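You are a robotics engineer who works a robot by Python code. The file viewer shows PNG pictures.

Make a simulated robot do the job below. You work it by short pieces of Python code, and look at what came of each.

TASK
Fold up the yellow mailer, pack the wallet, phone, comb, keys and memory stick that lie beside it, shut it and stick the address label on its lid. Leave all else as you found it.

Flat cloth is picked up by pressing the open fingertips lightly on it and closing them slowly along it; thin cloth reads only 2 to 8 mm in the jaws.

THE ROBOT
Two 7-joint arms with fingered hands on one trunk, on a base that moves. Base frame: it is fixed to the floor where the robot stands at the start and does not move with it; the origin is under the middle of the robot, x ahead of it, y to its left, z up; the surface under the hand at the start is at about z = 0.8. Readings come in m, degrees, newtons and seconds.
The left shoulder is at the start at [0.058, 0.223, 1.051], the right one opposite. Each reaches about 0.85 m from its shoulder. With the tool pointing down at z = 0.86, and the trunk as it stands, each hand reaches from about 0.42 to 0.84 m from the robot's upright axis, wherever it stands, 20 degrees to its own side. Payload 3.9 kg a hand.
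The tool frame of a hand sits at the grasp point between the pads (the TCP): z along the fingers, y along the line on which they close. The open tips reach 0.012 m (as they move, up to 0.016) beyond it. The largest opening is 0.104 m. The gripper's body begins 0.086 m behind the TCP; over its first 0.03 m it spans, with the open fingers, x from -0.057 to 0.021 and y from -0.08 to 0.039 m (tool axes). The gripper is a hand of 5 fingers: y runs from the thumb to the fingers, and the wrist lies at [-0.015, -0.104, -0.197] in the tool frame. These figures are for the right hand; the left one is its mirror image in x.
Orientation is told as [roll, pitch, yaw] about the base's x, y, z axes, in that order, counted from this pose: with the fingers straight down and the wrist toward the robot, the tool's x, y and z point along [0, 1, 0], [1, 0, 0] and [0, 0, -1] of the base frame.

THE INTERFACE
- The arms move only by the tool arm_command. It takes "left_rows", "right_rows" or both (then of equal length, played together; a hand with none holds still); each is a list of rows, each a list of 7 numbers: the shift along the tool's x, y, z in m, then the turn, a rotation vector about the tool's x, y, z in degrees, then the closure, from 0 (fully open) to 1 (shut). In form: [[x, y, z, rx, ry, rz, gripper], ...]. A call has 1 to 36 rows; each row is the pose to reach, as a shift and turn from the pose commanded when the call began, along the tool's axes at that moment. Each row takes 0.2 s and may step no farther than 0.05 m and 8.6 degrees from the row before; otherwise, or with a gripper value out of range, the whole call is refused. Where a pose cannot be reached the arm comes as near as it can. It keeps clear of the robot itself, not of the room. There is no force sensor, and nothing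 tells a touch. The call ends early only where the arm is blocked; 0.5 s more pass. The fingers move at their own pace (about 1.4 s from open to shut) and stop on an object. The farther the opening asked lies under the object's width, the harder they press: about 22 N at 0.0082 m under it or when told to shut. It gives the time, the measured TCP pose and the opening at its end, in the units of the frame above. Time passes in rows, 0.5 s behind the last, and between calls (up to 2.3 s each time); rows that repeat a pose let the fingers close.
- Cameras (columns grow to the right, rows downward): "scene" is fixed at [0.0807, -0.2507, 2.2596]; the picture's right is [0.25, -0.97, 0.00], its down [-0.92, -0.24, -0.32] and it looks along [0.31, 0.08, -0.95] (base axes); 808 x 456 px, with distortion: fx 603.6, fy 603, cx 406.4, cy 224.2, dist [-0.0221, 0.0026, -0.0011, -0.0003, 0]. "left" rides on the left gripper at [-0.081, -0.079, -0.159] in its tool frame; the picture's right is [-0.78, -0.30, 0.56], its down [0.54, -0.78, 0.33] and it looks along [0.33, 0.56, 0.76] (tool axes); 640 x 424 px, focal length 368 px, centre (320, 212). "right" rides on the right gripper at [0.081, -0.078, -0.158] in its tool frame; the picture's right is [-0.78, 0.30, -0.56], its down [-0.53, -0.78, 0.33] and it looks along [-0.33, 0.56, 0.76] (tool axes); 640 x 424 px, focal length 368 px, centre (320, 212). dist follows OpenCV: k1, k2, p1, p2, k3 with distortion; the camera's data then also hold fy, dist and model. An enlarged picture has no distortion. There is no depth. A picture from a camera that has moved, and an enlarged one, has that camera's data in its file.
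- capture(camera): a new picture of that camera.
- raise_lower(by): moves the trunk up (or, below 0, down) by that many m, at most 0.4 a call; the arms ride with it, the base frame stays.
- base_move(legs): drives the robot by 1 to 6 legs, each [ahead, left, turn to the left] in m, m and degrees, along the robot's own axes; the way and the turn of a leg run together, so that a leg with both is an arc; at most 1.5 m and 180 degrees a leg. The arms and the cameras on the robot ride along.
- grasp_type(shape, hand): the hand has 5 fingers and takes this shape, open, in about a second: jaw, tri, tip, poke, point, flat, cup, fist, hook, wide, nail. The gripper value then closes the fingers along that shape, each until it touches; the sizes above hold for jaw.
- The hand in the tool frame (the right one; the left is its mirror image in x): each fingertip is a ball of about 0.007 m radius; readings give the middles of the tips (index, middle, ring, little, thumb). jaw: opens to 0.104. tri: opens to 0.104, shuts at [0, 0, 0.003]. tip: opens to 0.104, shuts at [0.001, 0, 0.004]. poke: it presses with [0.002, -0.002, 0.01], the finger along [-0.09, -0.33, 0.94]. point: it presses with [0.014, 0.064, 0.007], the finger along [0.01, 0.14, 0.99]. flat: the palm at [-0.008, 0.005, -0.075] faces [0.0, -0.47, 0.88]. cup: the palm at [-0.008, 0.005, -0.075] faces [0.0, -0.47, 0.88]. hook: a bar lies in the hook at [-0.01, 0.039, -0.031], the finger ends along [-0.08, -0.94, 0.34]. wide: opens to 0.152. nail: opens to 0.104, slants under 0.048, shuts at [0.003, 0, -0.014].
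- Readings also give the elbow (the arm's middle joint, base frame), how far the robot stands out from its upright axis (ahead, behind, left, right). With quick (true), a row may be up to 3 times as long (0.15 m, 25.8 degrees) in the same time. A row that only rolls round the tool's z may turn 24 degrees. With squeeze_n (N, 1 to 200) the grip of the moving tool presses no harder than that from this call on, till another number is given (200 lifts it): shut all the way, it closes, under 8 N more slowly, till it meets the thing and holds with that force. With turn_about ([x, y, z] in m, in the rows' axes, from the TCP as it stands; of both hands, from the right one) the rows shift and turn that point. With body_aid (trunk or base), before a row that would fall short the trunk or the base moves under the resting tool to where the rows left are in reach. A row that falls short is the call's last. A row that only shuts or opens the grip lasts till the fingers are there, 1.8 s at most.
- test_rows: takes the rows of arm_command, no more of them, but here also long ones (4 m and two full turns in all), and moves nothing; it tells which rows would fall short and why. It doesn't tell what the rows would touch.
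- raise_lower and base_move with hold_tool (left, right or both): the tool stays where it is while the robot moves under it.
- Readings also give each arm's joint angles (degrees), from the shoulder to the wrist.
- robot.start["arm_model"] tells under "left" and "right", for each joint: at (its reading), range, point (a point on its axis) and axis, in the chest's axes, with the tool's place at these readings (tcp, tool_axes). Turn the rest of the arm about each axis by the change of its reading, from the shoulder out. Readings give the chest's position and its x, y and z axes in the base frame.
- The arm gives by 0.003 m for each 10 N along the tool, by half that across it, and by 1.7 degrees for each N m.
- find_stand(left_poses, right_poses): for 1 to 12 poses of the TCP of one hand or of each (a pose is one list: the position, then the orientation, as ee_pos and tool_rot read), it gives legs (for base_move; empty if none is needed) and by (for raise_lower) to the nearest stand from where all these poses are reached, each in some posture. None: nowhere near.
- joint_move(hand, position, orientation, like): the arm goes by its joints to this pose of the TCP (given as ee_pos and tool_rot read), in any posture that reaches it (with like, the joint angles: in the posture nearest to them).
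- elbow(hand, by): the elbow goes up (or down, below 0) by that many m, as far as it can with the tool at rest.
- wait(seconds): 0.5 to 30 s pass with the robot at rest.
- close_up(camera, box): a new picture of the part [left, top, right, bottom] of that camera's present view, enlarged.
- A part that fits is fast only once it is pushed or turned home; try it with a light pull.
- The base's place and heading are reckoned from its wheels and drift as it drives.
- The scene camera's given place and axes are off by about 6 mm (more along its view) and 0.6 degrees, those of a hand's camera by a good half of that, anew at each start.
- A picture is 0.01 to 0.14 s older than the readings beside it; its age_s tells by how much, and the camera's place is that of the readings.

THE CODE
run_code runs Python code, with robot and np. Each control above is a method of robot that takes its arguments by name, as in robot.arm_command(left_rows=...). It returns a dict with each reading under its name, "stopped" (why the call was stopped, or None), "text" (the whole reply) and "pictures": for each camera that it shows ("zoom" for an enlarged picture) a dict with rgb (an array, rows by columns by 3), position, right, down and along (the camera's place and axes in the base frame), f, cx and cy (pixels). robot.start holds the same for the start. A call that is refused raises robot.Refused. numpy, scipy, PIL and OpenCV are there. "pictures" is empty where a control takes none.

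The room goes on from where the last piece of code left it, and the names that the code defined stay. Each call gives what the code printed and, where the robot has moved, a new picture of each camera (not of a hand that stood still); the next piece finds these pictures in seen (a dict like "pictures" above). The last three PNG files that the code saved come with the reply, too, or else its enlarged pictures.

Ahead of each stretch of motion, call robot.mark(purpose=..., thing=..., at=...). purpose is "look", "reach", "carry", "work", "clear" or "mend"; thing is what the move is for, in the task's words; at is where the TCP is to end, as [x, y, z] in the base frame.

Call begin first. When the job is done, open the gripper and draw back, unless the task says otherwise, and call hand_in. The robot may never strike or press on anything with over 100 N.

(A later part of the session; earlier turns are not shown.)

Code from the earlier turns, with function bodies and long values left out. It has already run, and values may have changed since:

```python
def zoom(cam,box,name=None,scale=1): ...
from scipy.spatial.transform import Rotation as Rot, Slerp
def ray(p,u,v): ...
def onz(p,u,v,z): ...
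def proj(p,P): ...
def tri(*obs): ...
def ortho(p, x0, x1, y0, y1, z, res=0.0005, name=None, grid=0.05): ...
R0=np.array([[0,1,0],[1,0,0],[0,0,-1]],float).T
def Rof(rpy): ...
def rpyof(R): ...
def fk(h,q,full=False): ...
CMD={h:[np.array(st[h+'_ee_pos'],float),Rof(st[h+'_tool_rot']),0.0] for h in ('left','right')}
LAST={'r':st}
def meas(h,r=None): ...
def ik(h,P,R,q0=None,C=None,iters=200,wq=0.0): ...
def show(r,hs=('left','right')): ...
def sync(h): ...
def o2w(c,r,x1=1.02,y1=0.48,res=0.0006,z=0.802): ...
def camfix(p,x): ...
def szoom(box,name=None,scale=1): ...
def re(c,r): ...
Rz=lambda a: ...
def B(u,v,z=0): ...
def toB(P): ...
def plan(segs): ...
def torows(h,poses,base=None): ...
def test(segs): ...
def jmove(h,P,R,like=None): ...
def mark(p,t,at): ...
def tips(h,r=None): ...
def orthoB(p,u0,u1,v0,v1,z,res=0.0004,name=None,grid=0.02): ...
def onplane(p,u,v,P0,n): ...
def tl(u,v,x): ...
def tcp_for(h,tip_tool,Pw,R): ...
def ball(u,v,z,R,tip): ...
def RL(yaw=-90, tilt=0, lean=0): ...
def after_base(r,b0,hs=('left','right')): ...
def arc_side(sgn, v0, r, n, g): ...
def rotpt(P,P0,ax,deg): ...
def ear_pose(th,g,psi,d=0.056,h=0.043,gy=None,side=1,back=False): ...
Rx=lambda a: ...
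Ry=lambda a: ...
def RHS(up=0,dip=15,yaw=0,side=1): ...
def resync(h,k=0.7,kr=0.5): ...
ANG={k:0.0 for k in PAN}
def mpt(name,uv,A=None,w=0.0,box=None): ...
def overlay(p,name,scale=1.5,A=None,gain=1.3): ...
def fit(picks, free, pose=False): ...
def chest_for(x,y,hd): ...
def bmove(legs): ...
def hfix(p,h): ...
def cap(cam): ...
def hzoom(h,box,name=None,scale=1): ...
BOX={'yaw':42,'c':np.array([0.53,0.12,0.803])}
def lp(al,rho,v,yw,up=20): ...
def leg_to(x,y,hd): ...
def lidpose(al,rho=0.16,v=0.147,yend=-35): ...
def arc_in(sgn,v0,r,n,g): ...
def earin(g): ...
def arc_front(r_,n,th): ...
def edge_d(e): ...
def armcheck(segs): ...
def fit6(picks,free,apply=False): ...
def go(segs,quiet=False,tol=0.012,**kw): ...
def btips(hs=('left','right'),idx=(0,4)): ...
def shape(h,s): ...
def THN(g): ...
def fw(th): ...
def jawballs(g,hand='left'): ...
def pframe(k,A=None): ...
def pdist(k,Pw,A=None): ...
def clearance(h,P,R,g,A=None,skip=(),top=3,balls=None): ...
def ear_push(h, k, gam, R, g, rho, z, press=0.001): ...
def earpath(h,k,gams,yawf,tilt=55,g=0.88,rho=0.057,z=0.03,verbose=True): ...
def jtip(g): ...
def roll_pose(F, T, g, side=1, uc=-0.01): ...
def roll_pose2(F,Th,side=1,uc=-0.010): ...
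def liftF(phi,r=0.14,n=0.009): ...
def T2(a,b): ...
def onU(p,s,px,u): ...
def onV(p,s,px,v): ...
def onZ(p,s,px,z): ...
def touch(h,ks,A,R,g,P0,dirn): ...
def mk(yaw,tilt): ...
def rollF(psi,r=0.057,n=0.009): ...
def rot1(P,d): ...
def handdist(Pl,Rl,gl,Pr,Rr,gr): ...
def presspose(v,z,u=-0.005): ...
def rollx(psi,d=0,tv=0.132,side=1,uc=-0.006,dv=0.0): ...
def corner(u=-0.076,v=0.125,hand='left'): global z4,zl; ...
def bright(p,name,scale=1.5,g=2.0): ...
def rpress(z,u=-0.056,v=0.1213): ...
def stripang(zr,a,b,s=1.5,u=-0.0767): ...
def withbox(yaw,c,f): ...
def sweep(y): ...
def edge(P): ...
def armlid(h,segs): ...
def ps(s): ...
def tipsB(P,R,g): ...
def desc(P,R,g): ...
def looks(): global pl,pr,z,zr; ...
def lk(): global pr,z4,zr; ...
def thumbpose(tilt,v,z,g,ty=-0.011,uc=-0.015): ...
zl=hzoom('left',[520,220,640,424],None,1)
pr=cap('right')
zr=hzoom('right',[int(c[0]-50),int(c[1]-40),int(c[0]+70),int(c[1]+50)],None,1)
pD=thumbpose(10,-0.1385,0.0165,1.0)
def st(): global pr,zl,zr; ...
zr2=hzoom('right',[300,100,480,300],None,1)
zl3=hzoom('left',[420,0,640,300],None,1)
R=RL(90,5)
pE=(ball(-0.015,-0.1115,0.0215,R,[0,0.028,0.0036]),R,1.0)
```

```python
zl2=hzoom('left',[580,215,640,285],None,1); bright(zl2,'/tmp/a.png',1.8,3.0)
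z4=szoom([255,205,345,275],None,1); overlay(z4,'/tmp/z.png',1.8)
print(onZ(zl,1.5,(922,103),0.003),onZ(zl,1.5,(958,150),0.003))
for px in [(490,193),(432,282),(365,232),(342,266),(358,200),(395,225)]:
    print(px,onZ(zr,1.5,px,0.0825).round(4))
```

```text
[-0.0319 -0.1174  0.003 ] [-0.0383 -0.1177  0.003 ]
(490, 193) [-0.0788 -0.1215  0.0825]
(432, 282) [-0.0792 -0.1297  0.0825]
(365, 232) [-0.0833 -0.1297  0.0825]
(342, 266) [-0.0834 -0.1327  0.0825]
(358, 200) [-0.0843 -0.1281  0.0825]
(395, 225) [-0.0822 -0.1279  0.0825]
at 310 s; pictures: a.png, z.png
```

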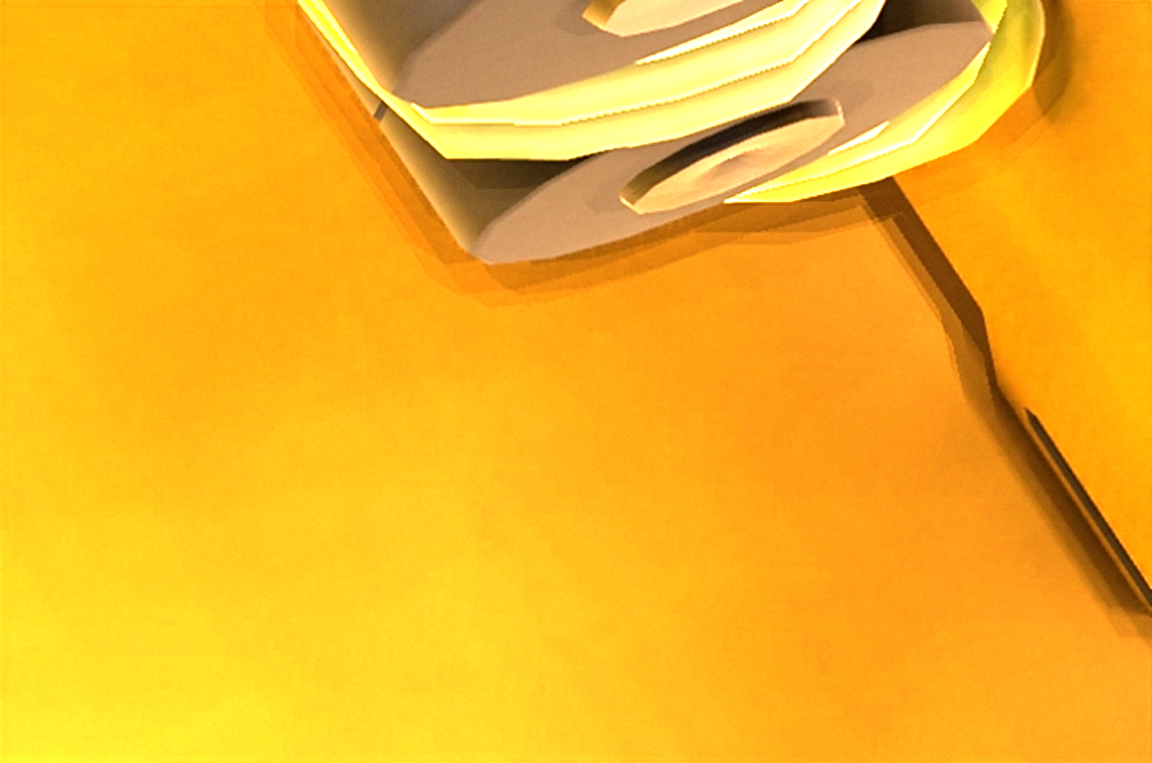

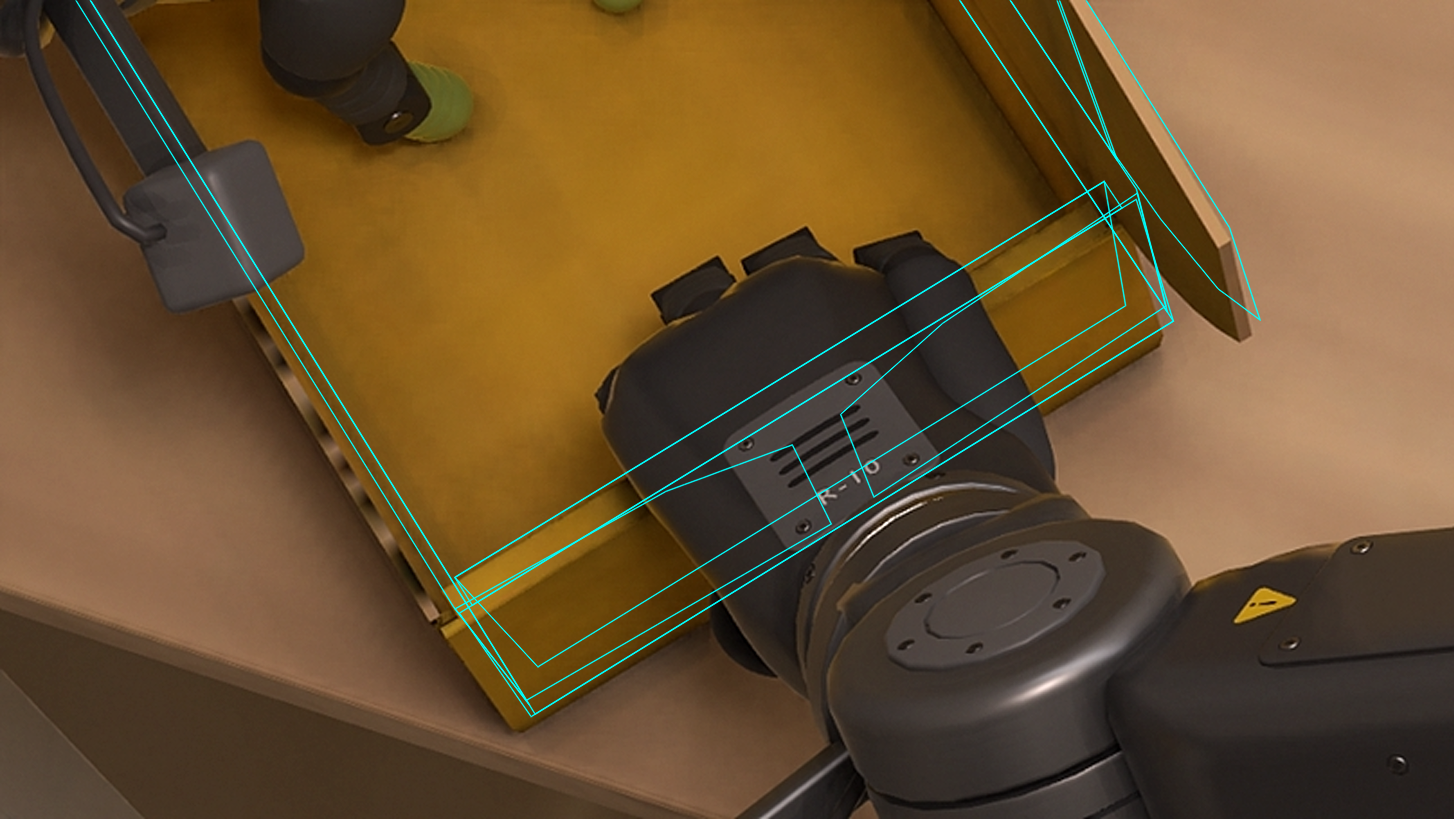

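```python
R=RL(90,5); pF=(ball(-0.016,-0.1170,0.0235,R,[0,0.028,0.0036]),R,1.0)
go([{'r':pF,'n':4}],tol=0.02)
st()
zl2=hzoom('left',[580,200,640,270],None,1); bright(zl2,'/tmp/c.png',1.5,3.0)
```

```text
right [0.423  0.0751 0.8273] [0.3, -4.6, 49.2] gap 0.01 err mm [ 1.2 -0.7 -0.3] deg [-0.1  0.5  0.4] q [99.3, 32.7, -120.7, 115.6, 34.1, -46.5, 83.0]
[[0.0067, 0.0237, 0.0032], [-0.011, 0.024, 0.0028], [-0.0276, 0.024, 0.0002], [-0.0427, 0.0245, -0.0116], [0.001, 0.0046, 0.0009]]
left [array([0.0226, 0.0042, 0.008 ]), array([-0.0249,  0.0011,  0.0096])]
right [array([-0.0215, -0.1211,  0.023 ]), array([-0.0157, -0.1403,  0.0238])]
at 311 s; pictures: scene, right, b.png, a.png, c.png
```

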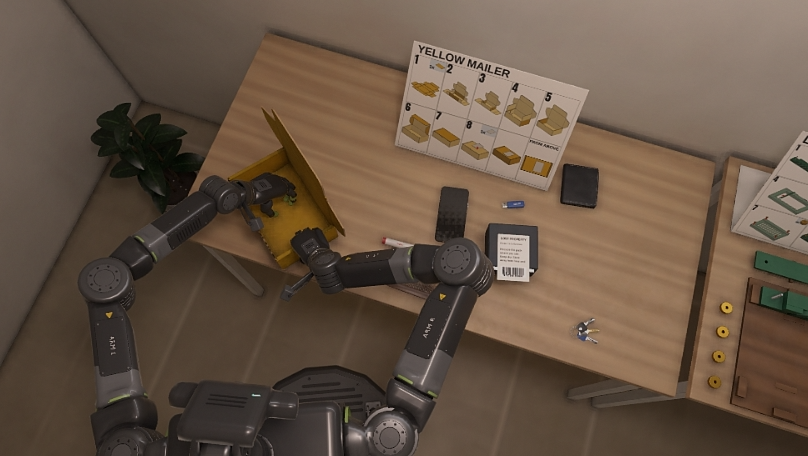

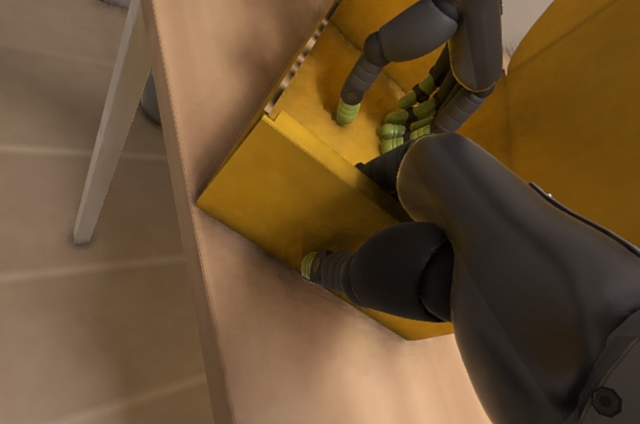

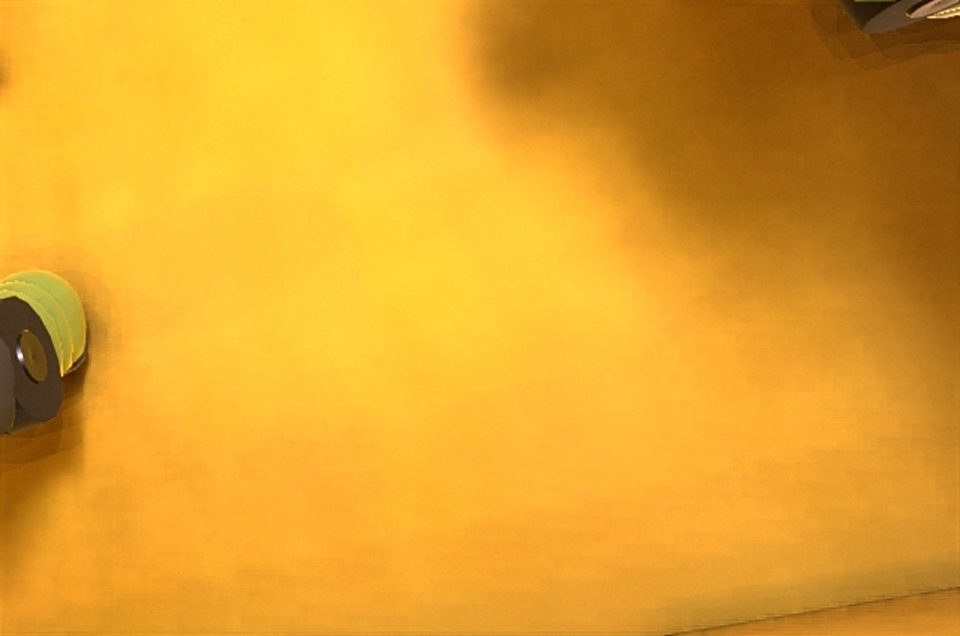

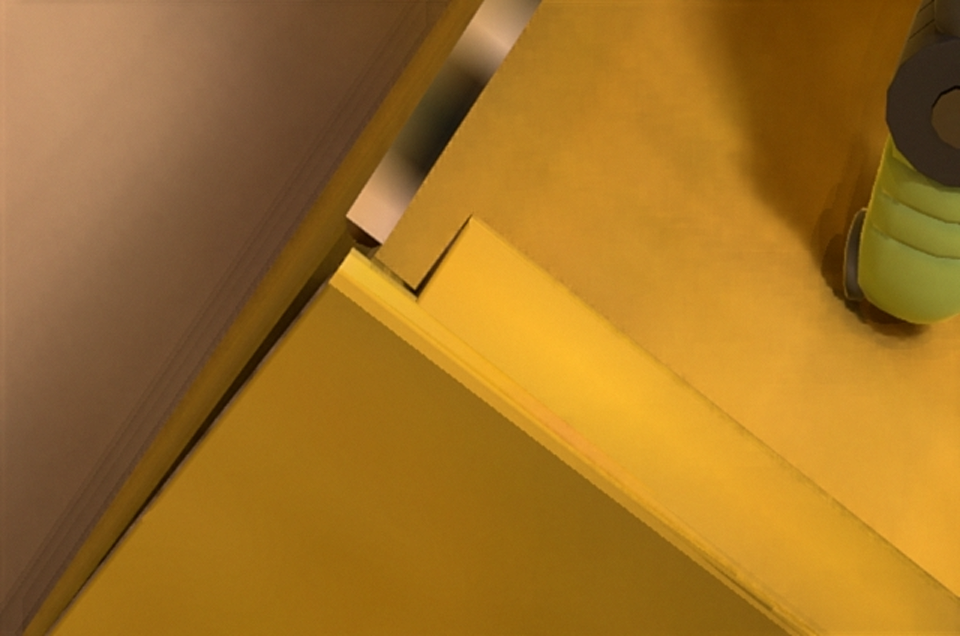

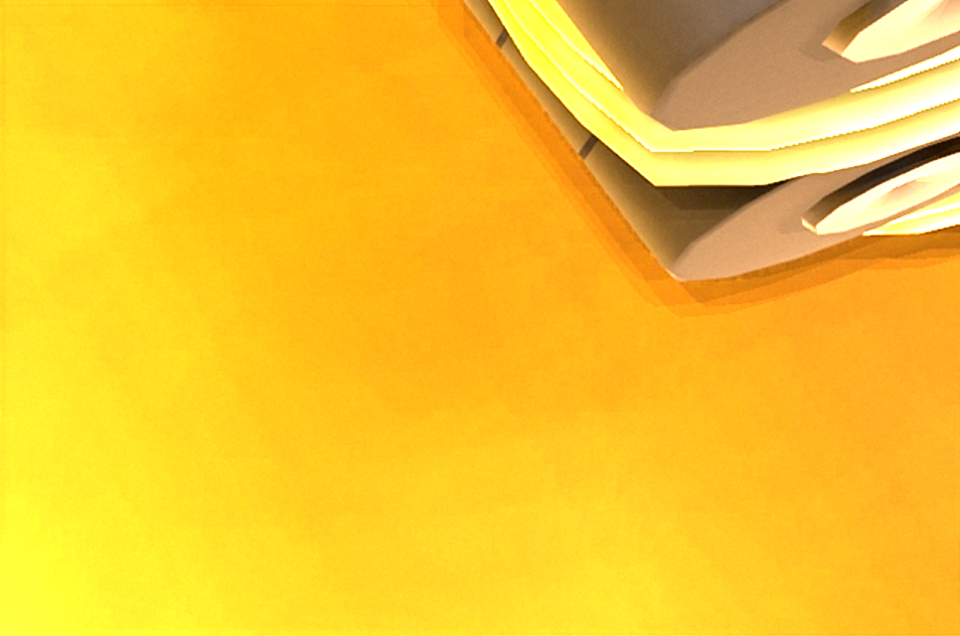

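```python
R=RL(90,-10); pG=(ball(-0.016,-0.1395,0.0205,R,[0,0.0046,0.001]),R,1.0)
go([{'r':pG,'n':6}],tol=0.02)
st()
z4=szoom([255,205,345,275],None,1); overlay(z4,'/tmp/z.png',1.8)
```

```text
right [0.4232 0.0759 0.828 ] [0.4, 10.0, 49.1] gap 0.0101 err mm [ 0.5 -0.9  2.7] deg [0.3 0.3 0.2] q [106.8, 23.7, -125.7, 105.1, 65.6, -42.3, 66.2]
[[0.0055, 0.023, 0.0034], [-0.011, 0.0228, 0.0017], [-0.0268, 0.022, -0.0011], [-0.0439, 0.022, -0.012], [0.0008, 0.0033, 0.0019]]
left [array([0.0225, 0.0042, 0.0075]), array([-0.025 ,  0.0011,  0.0091])]
right [array([-0.0207, -0.1222,  0.0177]), array([-0.0159, -0.1413,  0.0226])]
at 313 s; pictures: scene, right, b.png, a.png, z.png
```

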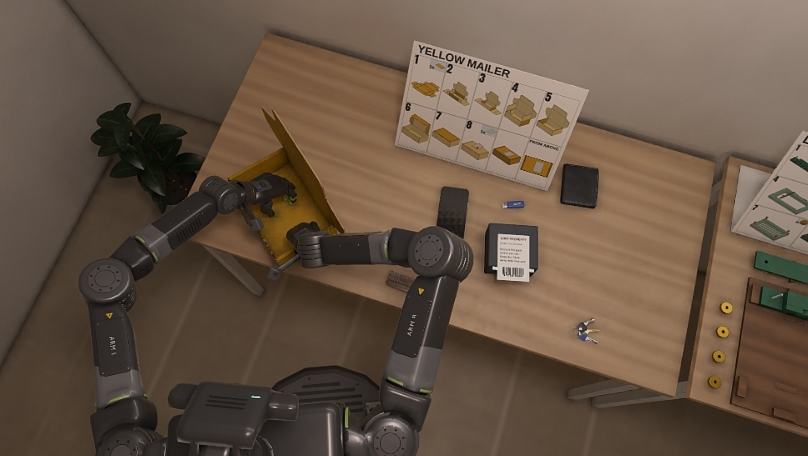

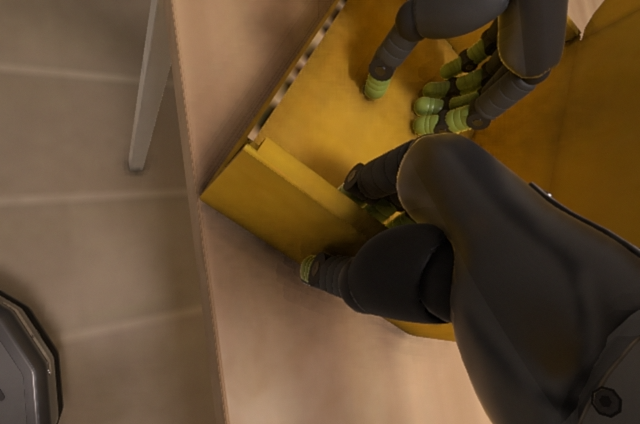

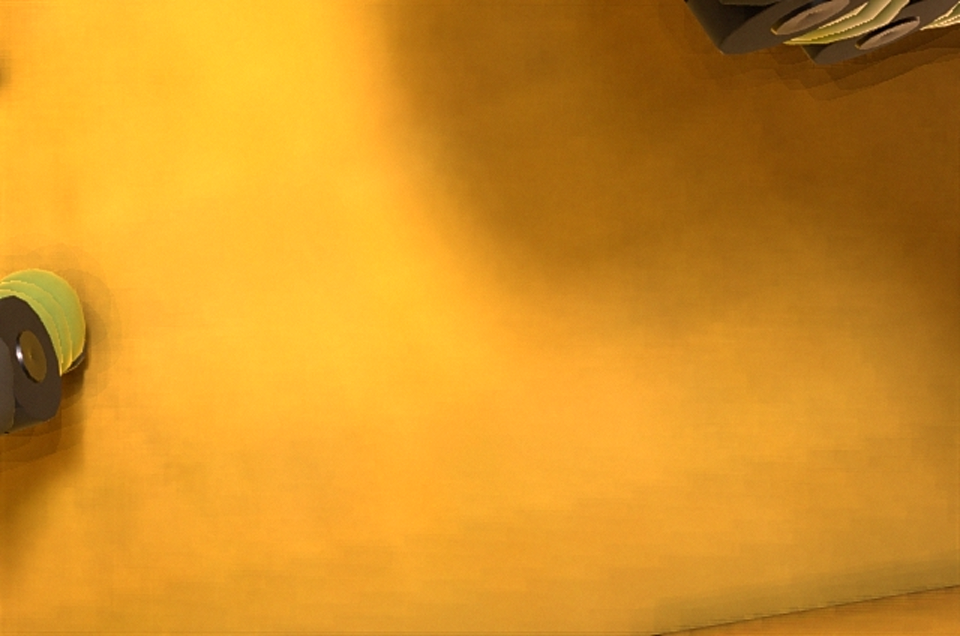

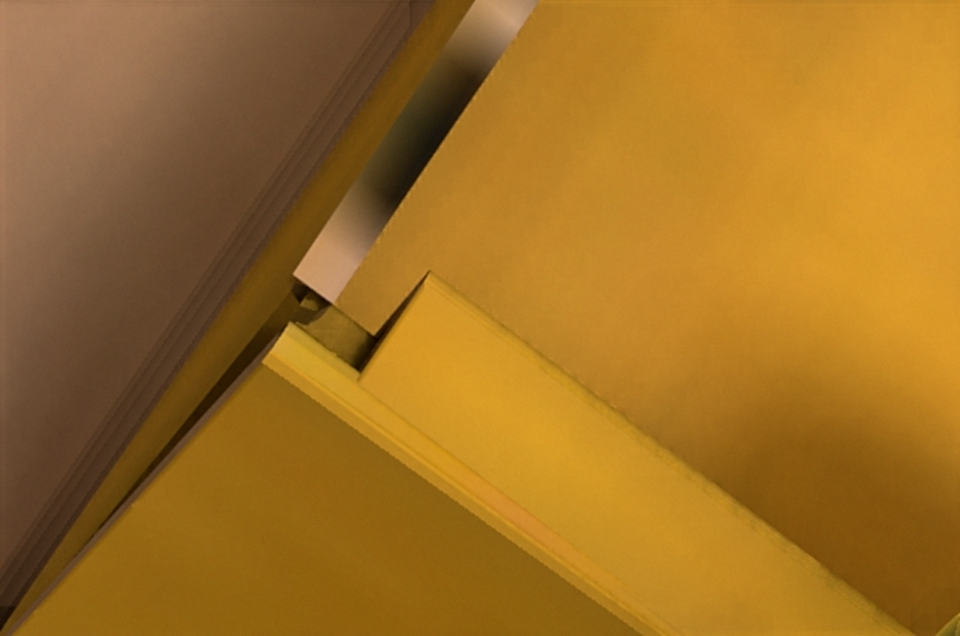

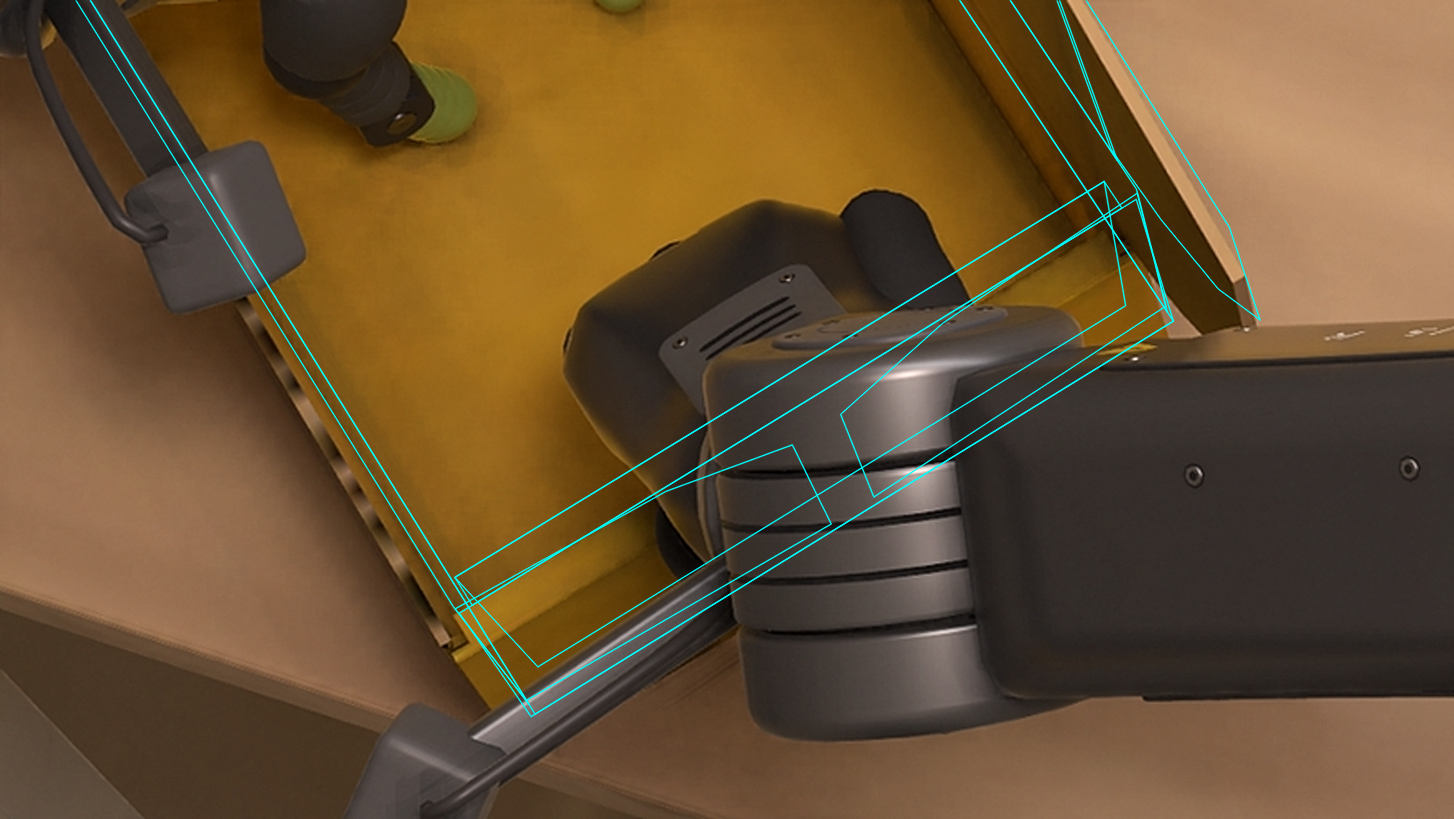

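```python
print('rcam',toB(zr['position']).round(4))
for nm_,px,zz in [('front top out',(294,274),0.0785),('front top in',(333,302),0.0785),('wall top out',(263,361),0.080),('wall top in',(290,322),0.081),('strip out',(361,378),0.081),('strip in',(430,271),0.081),('strip in',(430,271),0.084),('ear in',(374,335),0.0765),('ear in',(330,306),0.0765)]:
    print(nm_,onZ(zr,1.5,px,zz).round(4))
c=proj(cap('scene'),B(-0.078,-0.133,0.07)[None])[0]
z5=szoom([int(c[0]-8),int(c[1]-7),int(c[0]+8),int(c[1]+7)],None,1); bright(z5,'/tmp/z5.png',1.6,1.6)
pr=cap('right'); c=proj(pr,B(-0.082,-0.136,0.0)[None])[0]; print(c)
zb=hzoom('right',[int(c[0]-30),int(c[1]-30),int(c[0]+50),int(c[1]+30)],None,1); bright(zb,'/tmp/b.png',1.5,1.5)
zl2=hzoom('left',[560,130,640,260],None,1); bright(zl2,'/tmp/c.png',1.5,3.0)
```

```text
rcam [-0.0931 -0.195   0.1959]
front top out [-0.0846 -0.1288  0.0785]
front top in [-0.0823 -0.1288  0.0785]
wall top out [-0.0838 -0.1346  0.08  ]
wall top in [-0.0838 -0.1326  0.081 ]
strip out [-0.0795 -0.1328  0.081 ]
strip in [-0.0793 -0.1255  0.081 ]
strip in [-0.0797 -0.1273  0.084 ]
ear in [-0.0795 -0.1279  0.0765]
ear in [-0.0822 -0.128   0.0765]
[196.8549 204.8868]
at 313 s; pictures: z5.png, b.png, c.png
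```

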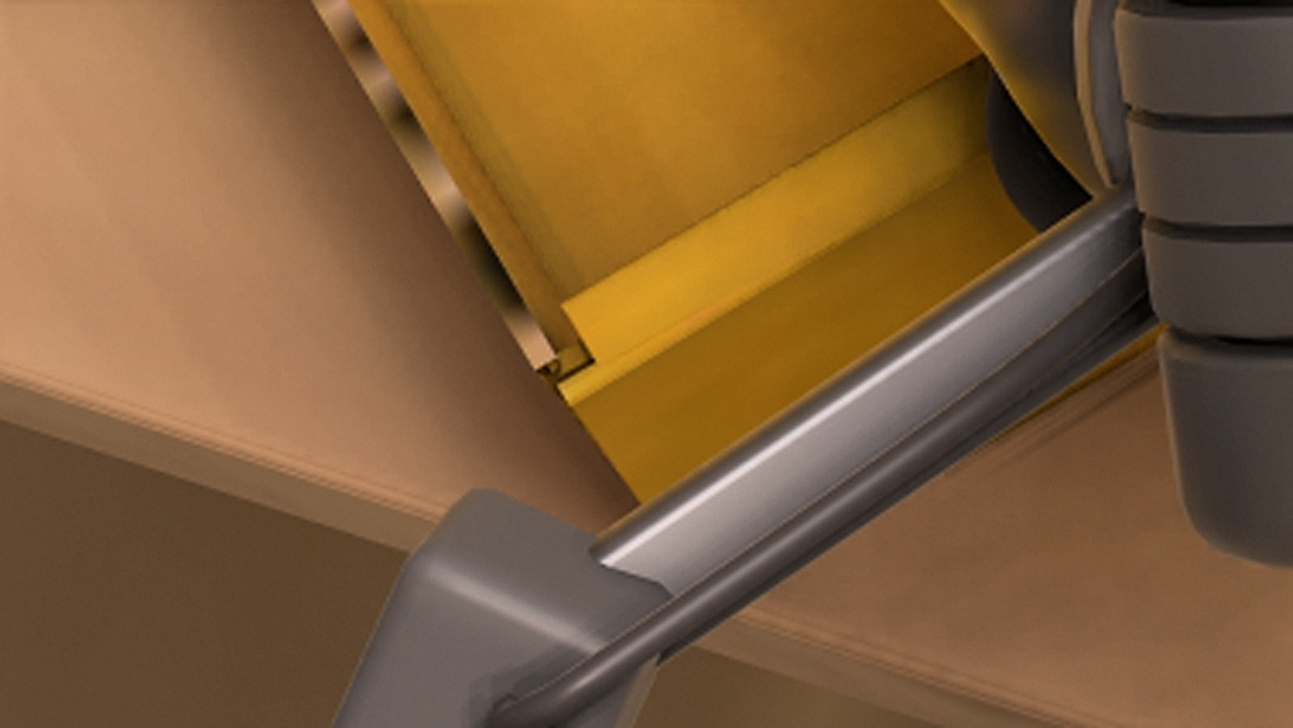

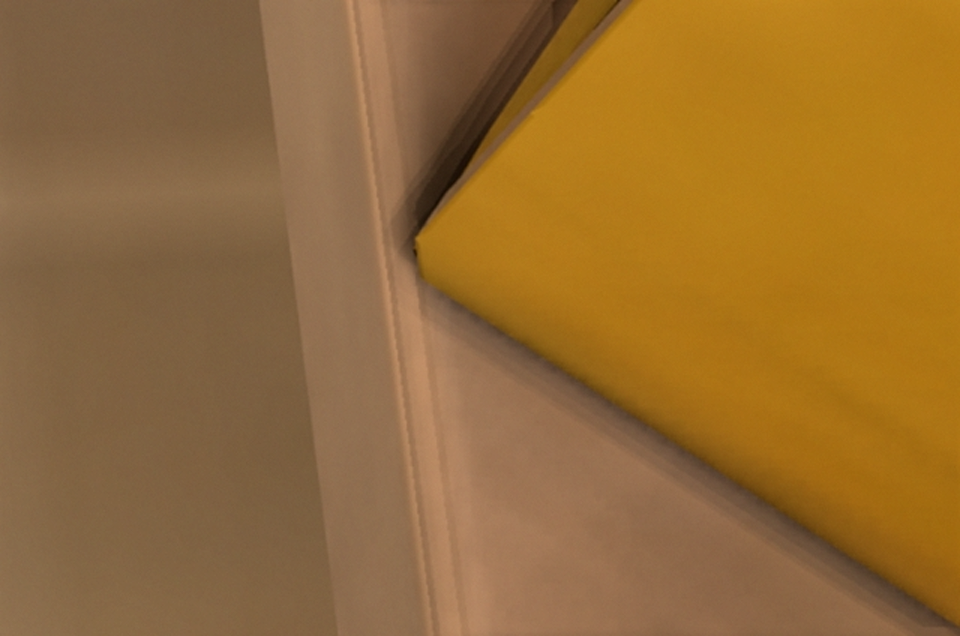

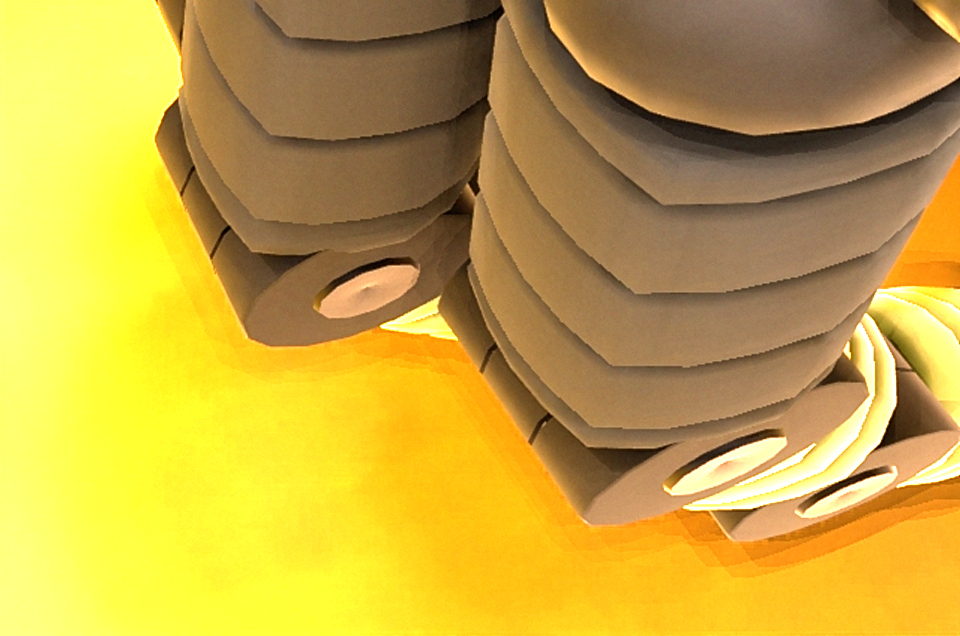

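```python
BOX['c']=BOX['c']+Rz(BOX['yaw'])@np.array([-0.0028,-0.0055,0]); Rb=Rz(BOX['yaw']); eu=Rb[:,0]; ev=Rb[:,1]
Pr,Rr=CMD['right'][0],CMD['right'][1]
relP=Rb.T@(Pr-BOX['c']); relR=Rb.T@Rr; print(relP)
def boxpose(yaw,c,dz=0): return np.r_[c,0.803+dz]+Rz(yaw)@relP, Rz(yaw)@relR
for yaw,c in [(-20,(0.54,0.13)),(0,(0.55,0.10)),(10,(0.55,0.10)),(20,(0.55,0.10))]:
    q=None
    for a in np.linspace(0,1,12):
        P,R=boxpose(BOX['yaw']+a*(yaw-BOX['yaw']),BOX['c'][:2]+a*(np.array(c)-BOX['c'][:2]))
        q,e,p=ik('right',P,R,q)
    print(yaw,c,q.round(),round(e,4),p[3].round(2),p[5].round(2))
    for b in [(0.05,-0.15,20),(0.08,-0.2,10),(0.1,-0.2,20)]:
        q2,e,p=ik('right',P,R,q,C=chest_for(*b)); print('    ',b,q2.round(),round(e,4),p[3].round(2))
test([{'r':(*boxpose(0,(0.55,0.10)),1.0)}])
```

```text
[-0.0132 -0.1384  0.0223]
-20 (0.54, 0.13) [ 107.   35. -129.   98.   94.  -31.    9.] 0.0 [ 0.39 -0.31  1.2 ] [ 0.47 -0.07  1.04]
     (0.05, -0.15, 20) [ 108.   17. -128.   99.   80.  -32.   40.] 0.0 [ 0.47 -0.32  1.21]
     (0.08, -0.2, 10) [ 103.   -2. -122.   86.   87.  -35.   33.] 0.0 [ 0.46 -0.33  1.19]
     (0.1, -0.2, 20) [ 106.    8. -125.   99.   74.  -36.   52.] 0.0 [ 0.51 -0.32  1.2 ]
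0 (0.55, 0.1) [  97.   40. -116.   80.  117.  -46.  -43.] 0.0 [ 0.38 -0.33  1.15] [ 0.55 -0.11  1.04]
     (0.05, -0.15, 20) [ 101.   26. -121.   88.  108.  -37.  -18.] 0.0001 [ 0.48 -0.37  1.17]
     (0.08, -0.2, 10) [  98.    6. -117.   76.  111.  -40.  -19.] 0.0 [ 0.47 -0.37  1.16]
     (0.1, -0.2, 20) [ 104.   18. -124.   92.  102.  -32.   -3.] 0.0 [ 0.52 -0.37  1.19]
10 (0.55, 0.1) [  93.   37. -110.   69.  122.  -55.  -61.] 0.0001 [ 0.39 -0.31  1.13] [ 0.59 -0.1   1.04]
     (0.05, -0.15, 20) [  97.   26. -115.   79.  116.  -45.  -39.] 0.0 [ 0.48 -0.36  1.15]
     (0.08, -0.2, 10) [  94.    5. -112.   66.  118.  -48.  -40.] 0.0 [ 0.47 -0.36  1.14]
     (0.1, -0.2, 20) [  99.   19. -117.   83.  112.  -40.  -27.] 0.0 [ 0.53 -0.37  1.16]
20 (0.55, 0.1) [  90.   31. -106.   55.  126.  -65.  -77.] 0.0002 [ 0.4  -0.28  1.12] [ 0.62 -0.09  1.04]
     (0.05, -0.15, 20) [  93.   22. -110.   67.  121.  -54.  -57.] 0.0 [ 0.48 -0.34  1.13]
     (0.08, -0.2, 10) [  90.    0. -108.   52.  123.  -58.  -59.] 0.0 [ 0.46 -0.34  1.12]
     (0.1, -0.2, 20) [  95.   17. -112.   73.  118.  -49.  -47.] 0.0 [ 0.53 -0.36  1.14]
5 rows: every row is in reach
right fingertips at the last pose, as now bent (base frame): [[0.531, -0.018, 0.82], [0.548, -0.018, 0.821], [0.564, -0.017, 0.824], [0.58, -0.016, 0.835], [0.536, -0.037, 0.825]]
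at 313 s; pictures: scene
```

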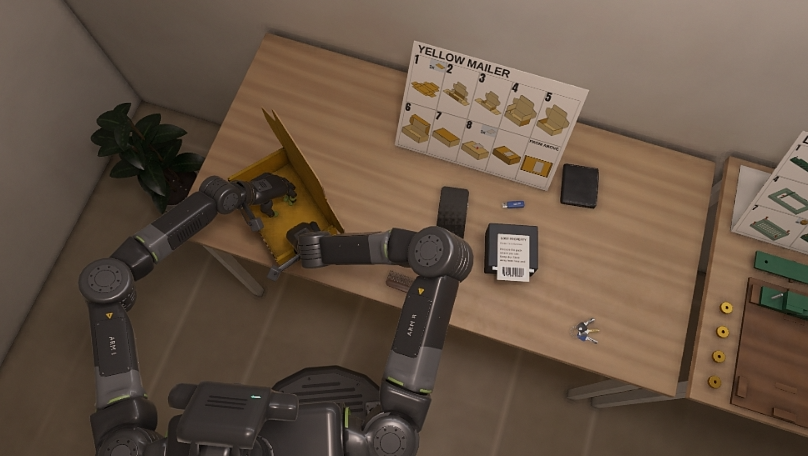

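```python
Pl0,Rl0=CMD['left'][0].copy(),CMD['left'][1].copy()
Pup=Pl0+np.array([0,0,0.10])+Rb@np.array([-0.012,0.004,0])
print(clearance('left',Pup,Rl0,0.66), handdist(Pup,Rl0,0.66,*CMD['right']))
mark('clear','yellow mailer: let go of the floor',Pup)
go([{'l':(Pl0+np.array([0,0,0.015]),Rl0,0.66),'n':1},{'l':(Pup,Rl0,0.66),'v':0.03}],tol=0.02)
pl=cap('left'); c=proj(pl,B(-0.042,-0.119,0.002)[None])[0]; print(c)
zl=hzoom('left',[int(c[0]-50),int(c[1]-40),min(640,int(c[0]+50)),int(c[1]+50)],None,1); bright(zl,'/tmp/b.png',2,2.5)
bright(pl,'/tmp/l.png',2,1.5)
```

```text
[(33.5, 'front', 't4'), (52.5, 'lid', 'p0'), (54.5, 'inL', 't3')] (np.float64(98.5), 't0', 'b')
left [0.5236 0.1978 0.9068] [-5.0, 0.8, -33.3] gap 0.0359 err mm [1.2 1.1 2.3] deg [ 0.   0.1 -0.1] q [96.5, 22.9, -102.2, 69.6, 107.8, -45.3, -11.0]
[620.0906 286.0853]
at 314 s; pictures: scene, left, b.png, l.png
```

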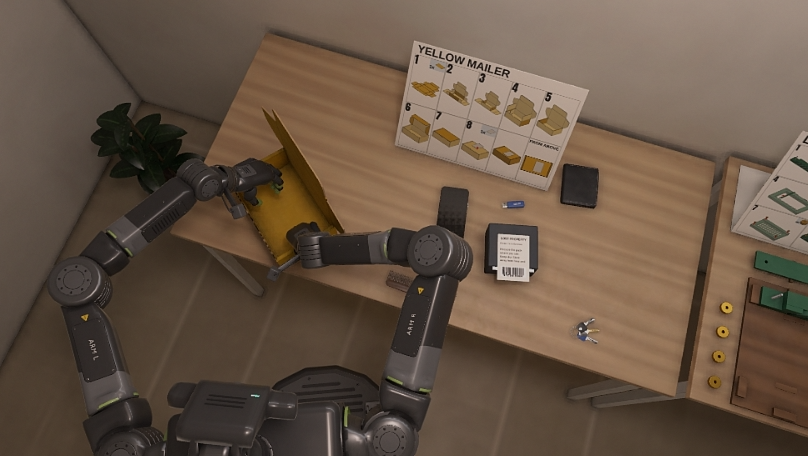

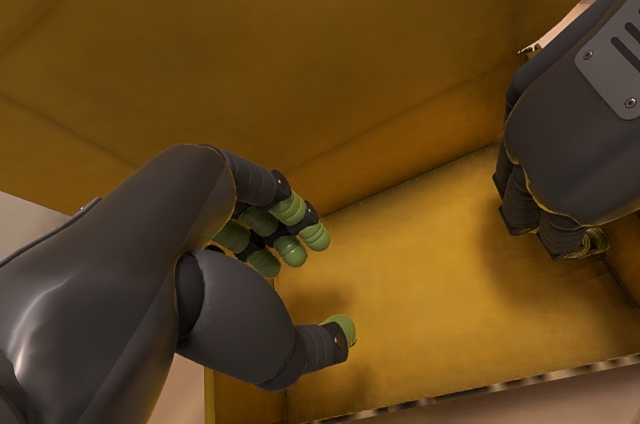

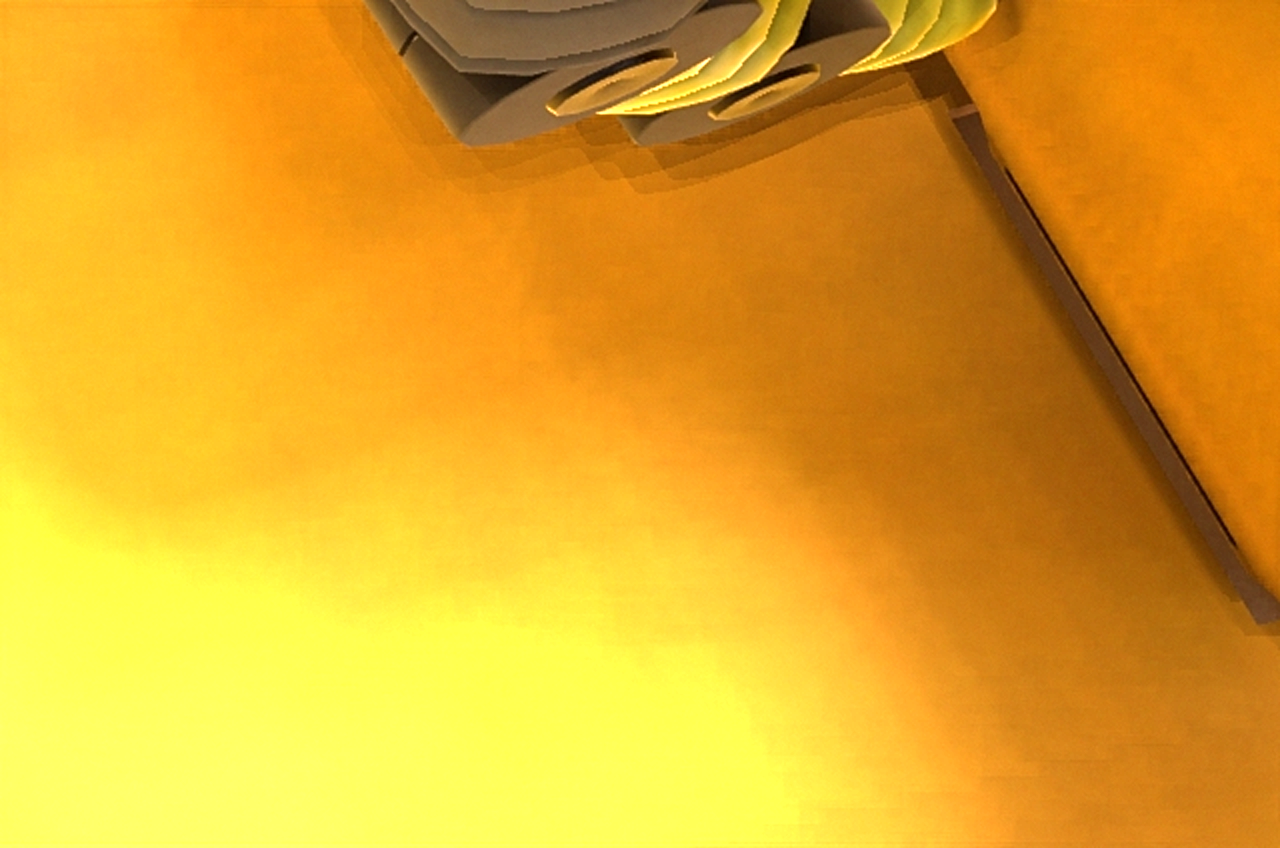

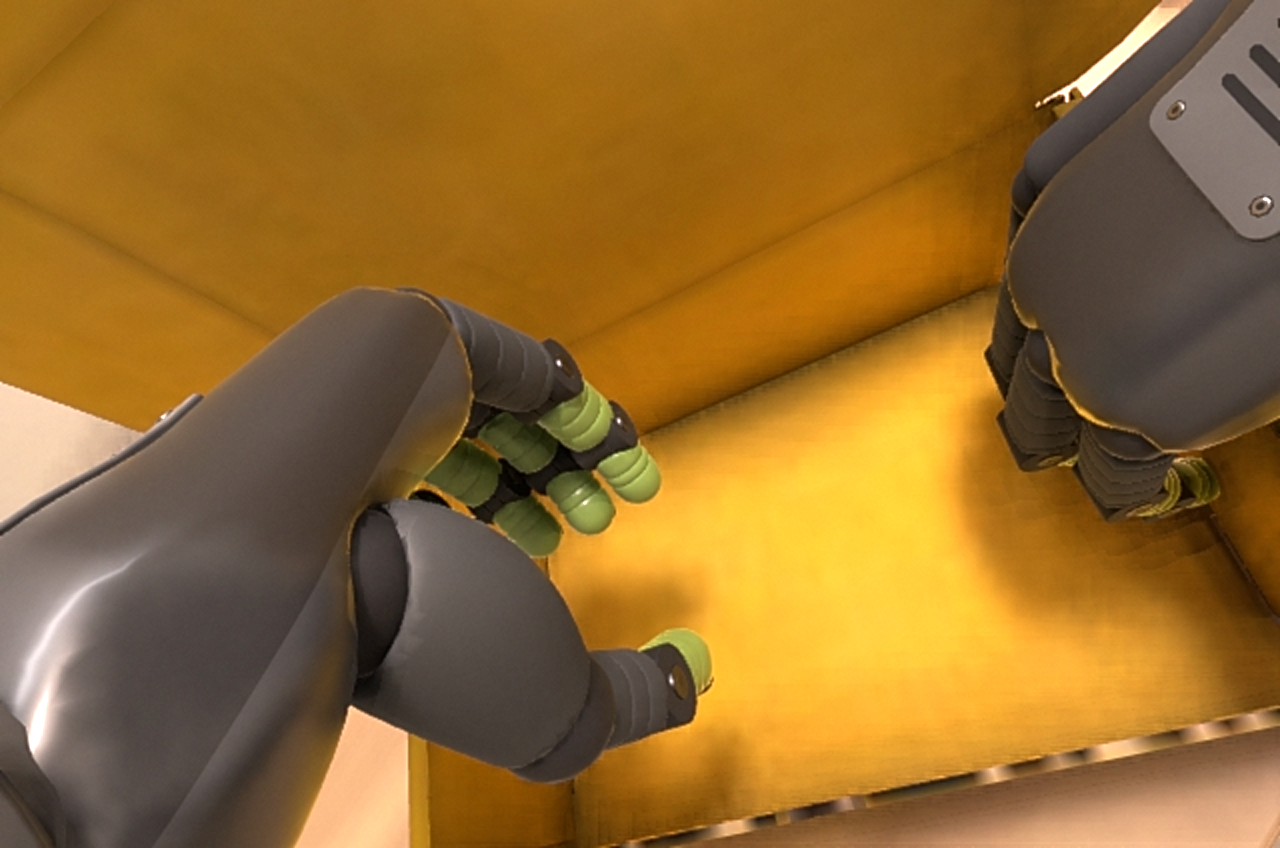

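```python
Y1,C1=15.0,np.array([0.55,0.10])
Y0,C0=BOX['yaw'],BOX['c'][:2].copy()
Rrest=Rz(-50)@R0; Prest=np.array([0.27,0.41,0.98])
Pl1=CMD['left'][0].copy(); Rl1=CMD['left'][1].copy()
from scipy.spatial.transform import Slerp
sl=Slerp([0,1],Rot.from_matrix([Rl1,Rrest]))
segs=[]; N=14
for i in range(1,N+1):
    a=min(1,i/10); s=a*a*(3-2*a)*0.5+a*0.5
    Pl_=Pl1+s*(Prest-Pl1); Pl_[2]=Pl1[2]+(Prest[2]-Pl1[2])*min(1,i/3)
    b=np.clip((i-2)/(N-2),0,1); b=0.5*b+0.5*b*b*(3-2*b)
    P,R=boxpose(Y0+b*(Y1-Y0),C0+b*(C1-C0),dz=0.002*np.sin(np.pi*b)**0.5 if 0<b<1 else 0)
    segs.append({'l':(Pl_,sl(s).as_matrix(),0.66),'r':(P,R,1.0),'n':1})
    print(i,withbox(Y0+b*(Y1-Y0),C0+b*(C1-C0),lambda:clearance('left',Pl_,sl(s).as_matrix(),0.66,top=1)),end=' ')
print(); test(segs); armcheck(segs)
```

```text
1 [(38.9, 'front', 't4')] 2 [(61.9, 'front', 't4')] 3 [(84.9, 'front', 't1')] 4 [(93.1, 'front', 't1')] 5 [(114.7, 'front', 't2')] 6 [(139.6, 'front', 't2')] 7 [(163.5, 'outL', 't2')] 8 [(189.4, 'outL', 't2')] 9 [(214.2, 'outL', 't2')] 10 [(234.4, 'outL', 'd2')] 11 [(238.2, 'outL', 'd1')] 12 [(242.5, 'outL', 'd1')] 13 [(247.5, 'outL', 'd1')] 14 [(251.6, 'outL', 'd0')] 
17 rows: every row is in reach
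left fingertips at the last pose, as now bent (base frame): [[0.282, 0.387, 0.977], [0.295, 0.398, 0.977], [0.308, 0.409, 0.981], [0.321, 0.416, 0.993], [0.254, 0.43, 0.978]]
right fingertips at the last pose, as now bent (base frame): [[0.561, -0.02, 0.819], [0.579, -0.015, 0.821], [0.594, -0.01, 0.824], [0.608, -0.006, 0.835], [0.572, -0.036, 0.825]]
left clearance 0.324 (0, array([0.439, 0.294, 1.126])) ik err 0.0 elbow range 74.0 102.0
right clearance 0.23 (16, array([ 0.5  , -0.198,  1.083])) ik err 0.0002 elbow range 63.0 105.0
at 314 s; pictures: scene
```

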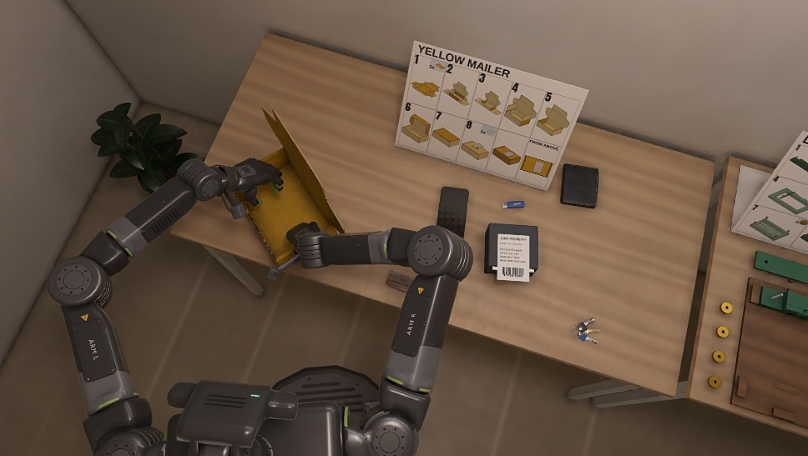

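```python
mark('carry','yellow mailer: turn it to face the packing side',segs[-1]['r'][0])
go(segs,tol=0.02)
BOX.update(yaw=Y1,c=np.r_[C1,0.803]); Rb=Rz(BOX['yaw']); eu=Rb[:,0]; ev=Rb[:,1]
ANG.update(stR=86,inR=94,eFR=90,eBR=90)
z4=szoom([235,140,395,280],None,1); overlay(z4,'/tmp/z.png',1.8)
pl=cap('left'); overlay(pl,'/tmp/l.png',2)
```

```text
left [0.2709 0.411  0.9797] [0.0, 0.0, -50.1] gap 0.0359 err mm [ 0.9  1.  -0.3] deg [-0.   0.  -0.1] q [104.7, 75.5, -96.3, 101.5, 120.3, -67.5, -48.4]
right [ 0.5732 -0.0361  0.8275] [0.5, 9.8, 105.2] gap 0.0085 err mm [0.1 1.  2.2] deg [0.1 0.5 0.1] q [90.8, 34.6, -104.9, 62.5, 122.0, -61.8, -68.0]
at 318 s; pictures: scene, right, left, z.png, l.png
```

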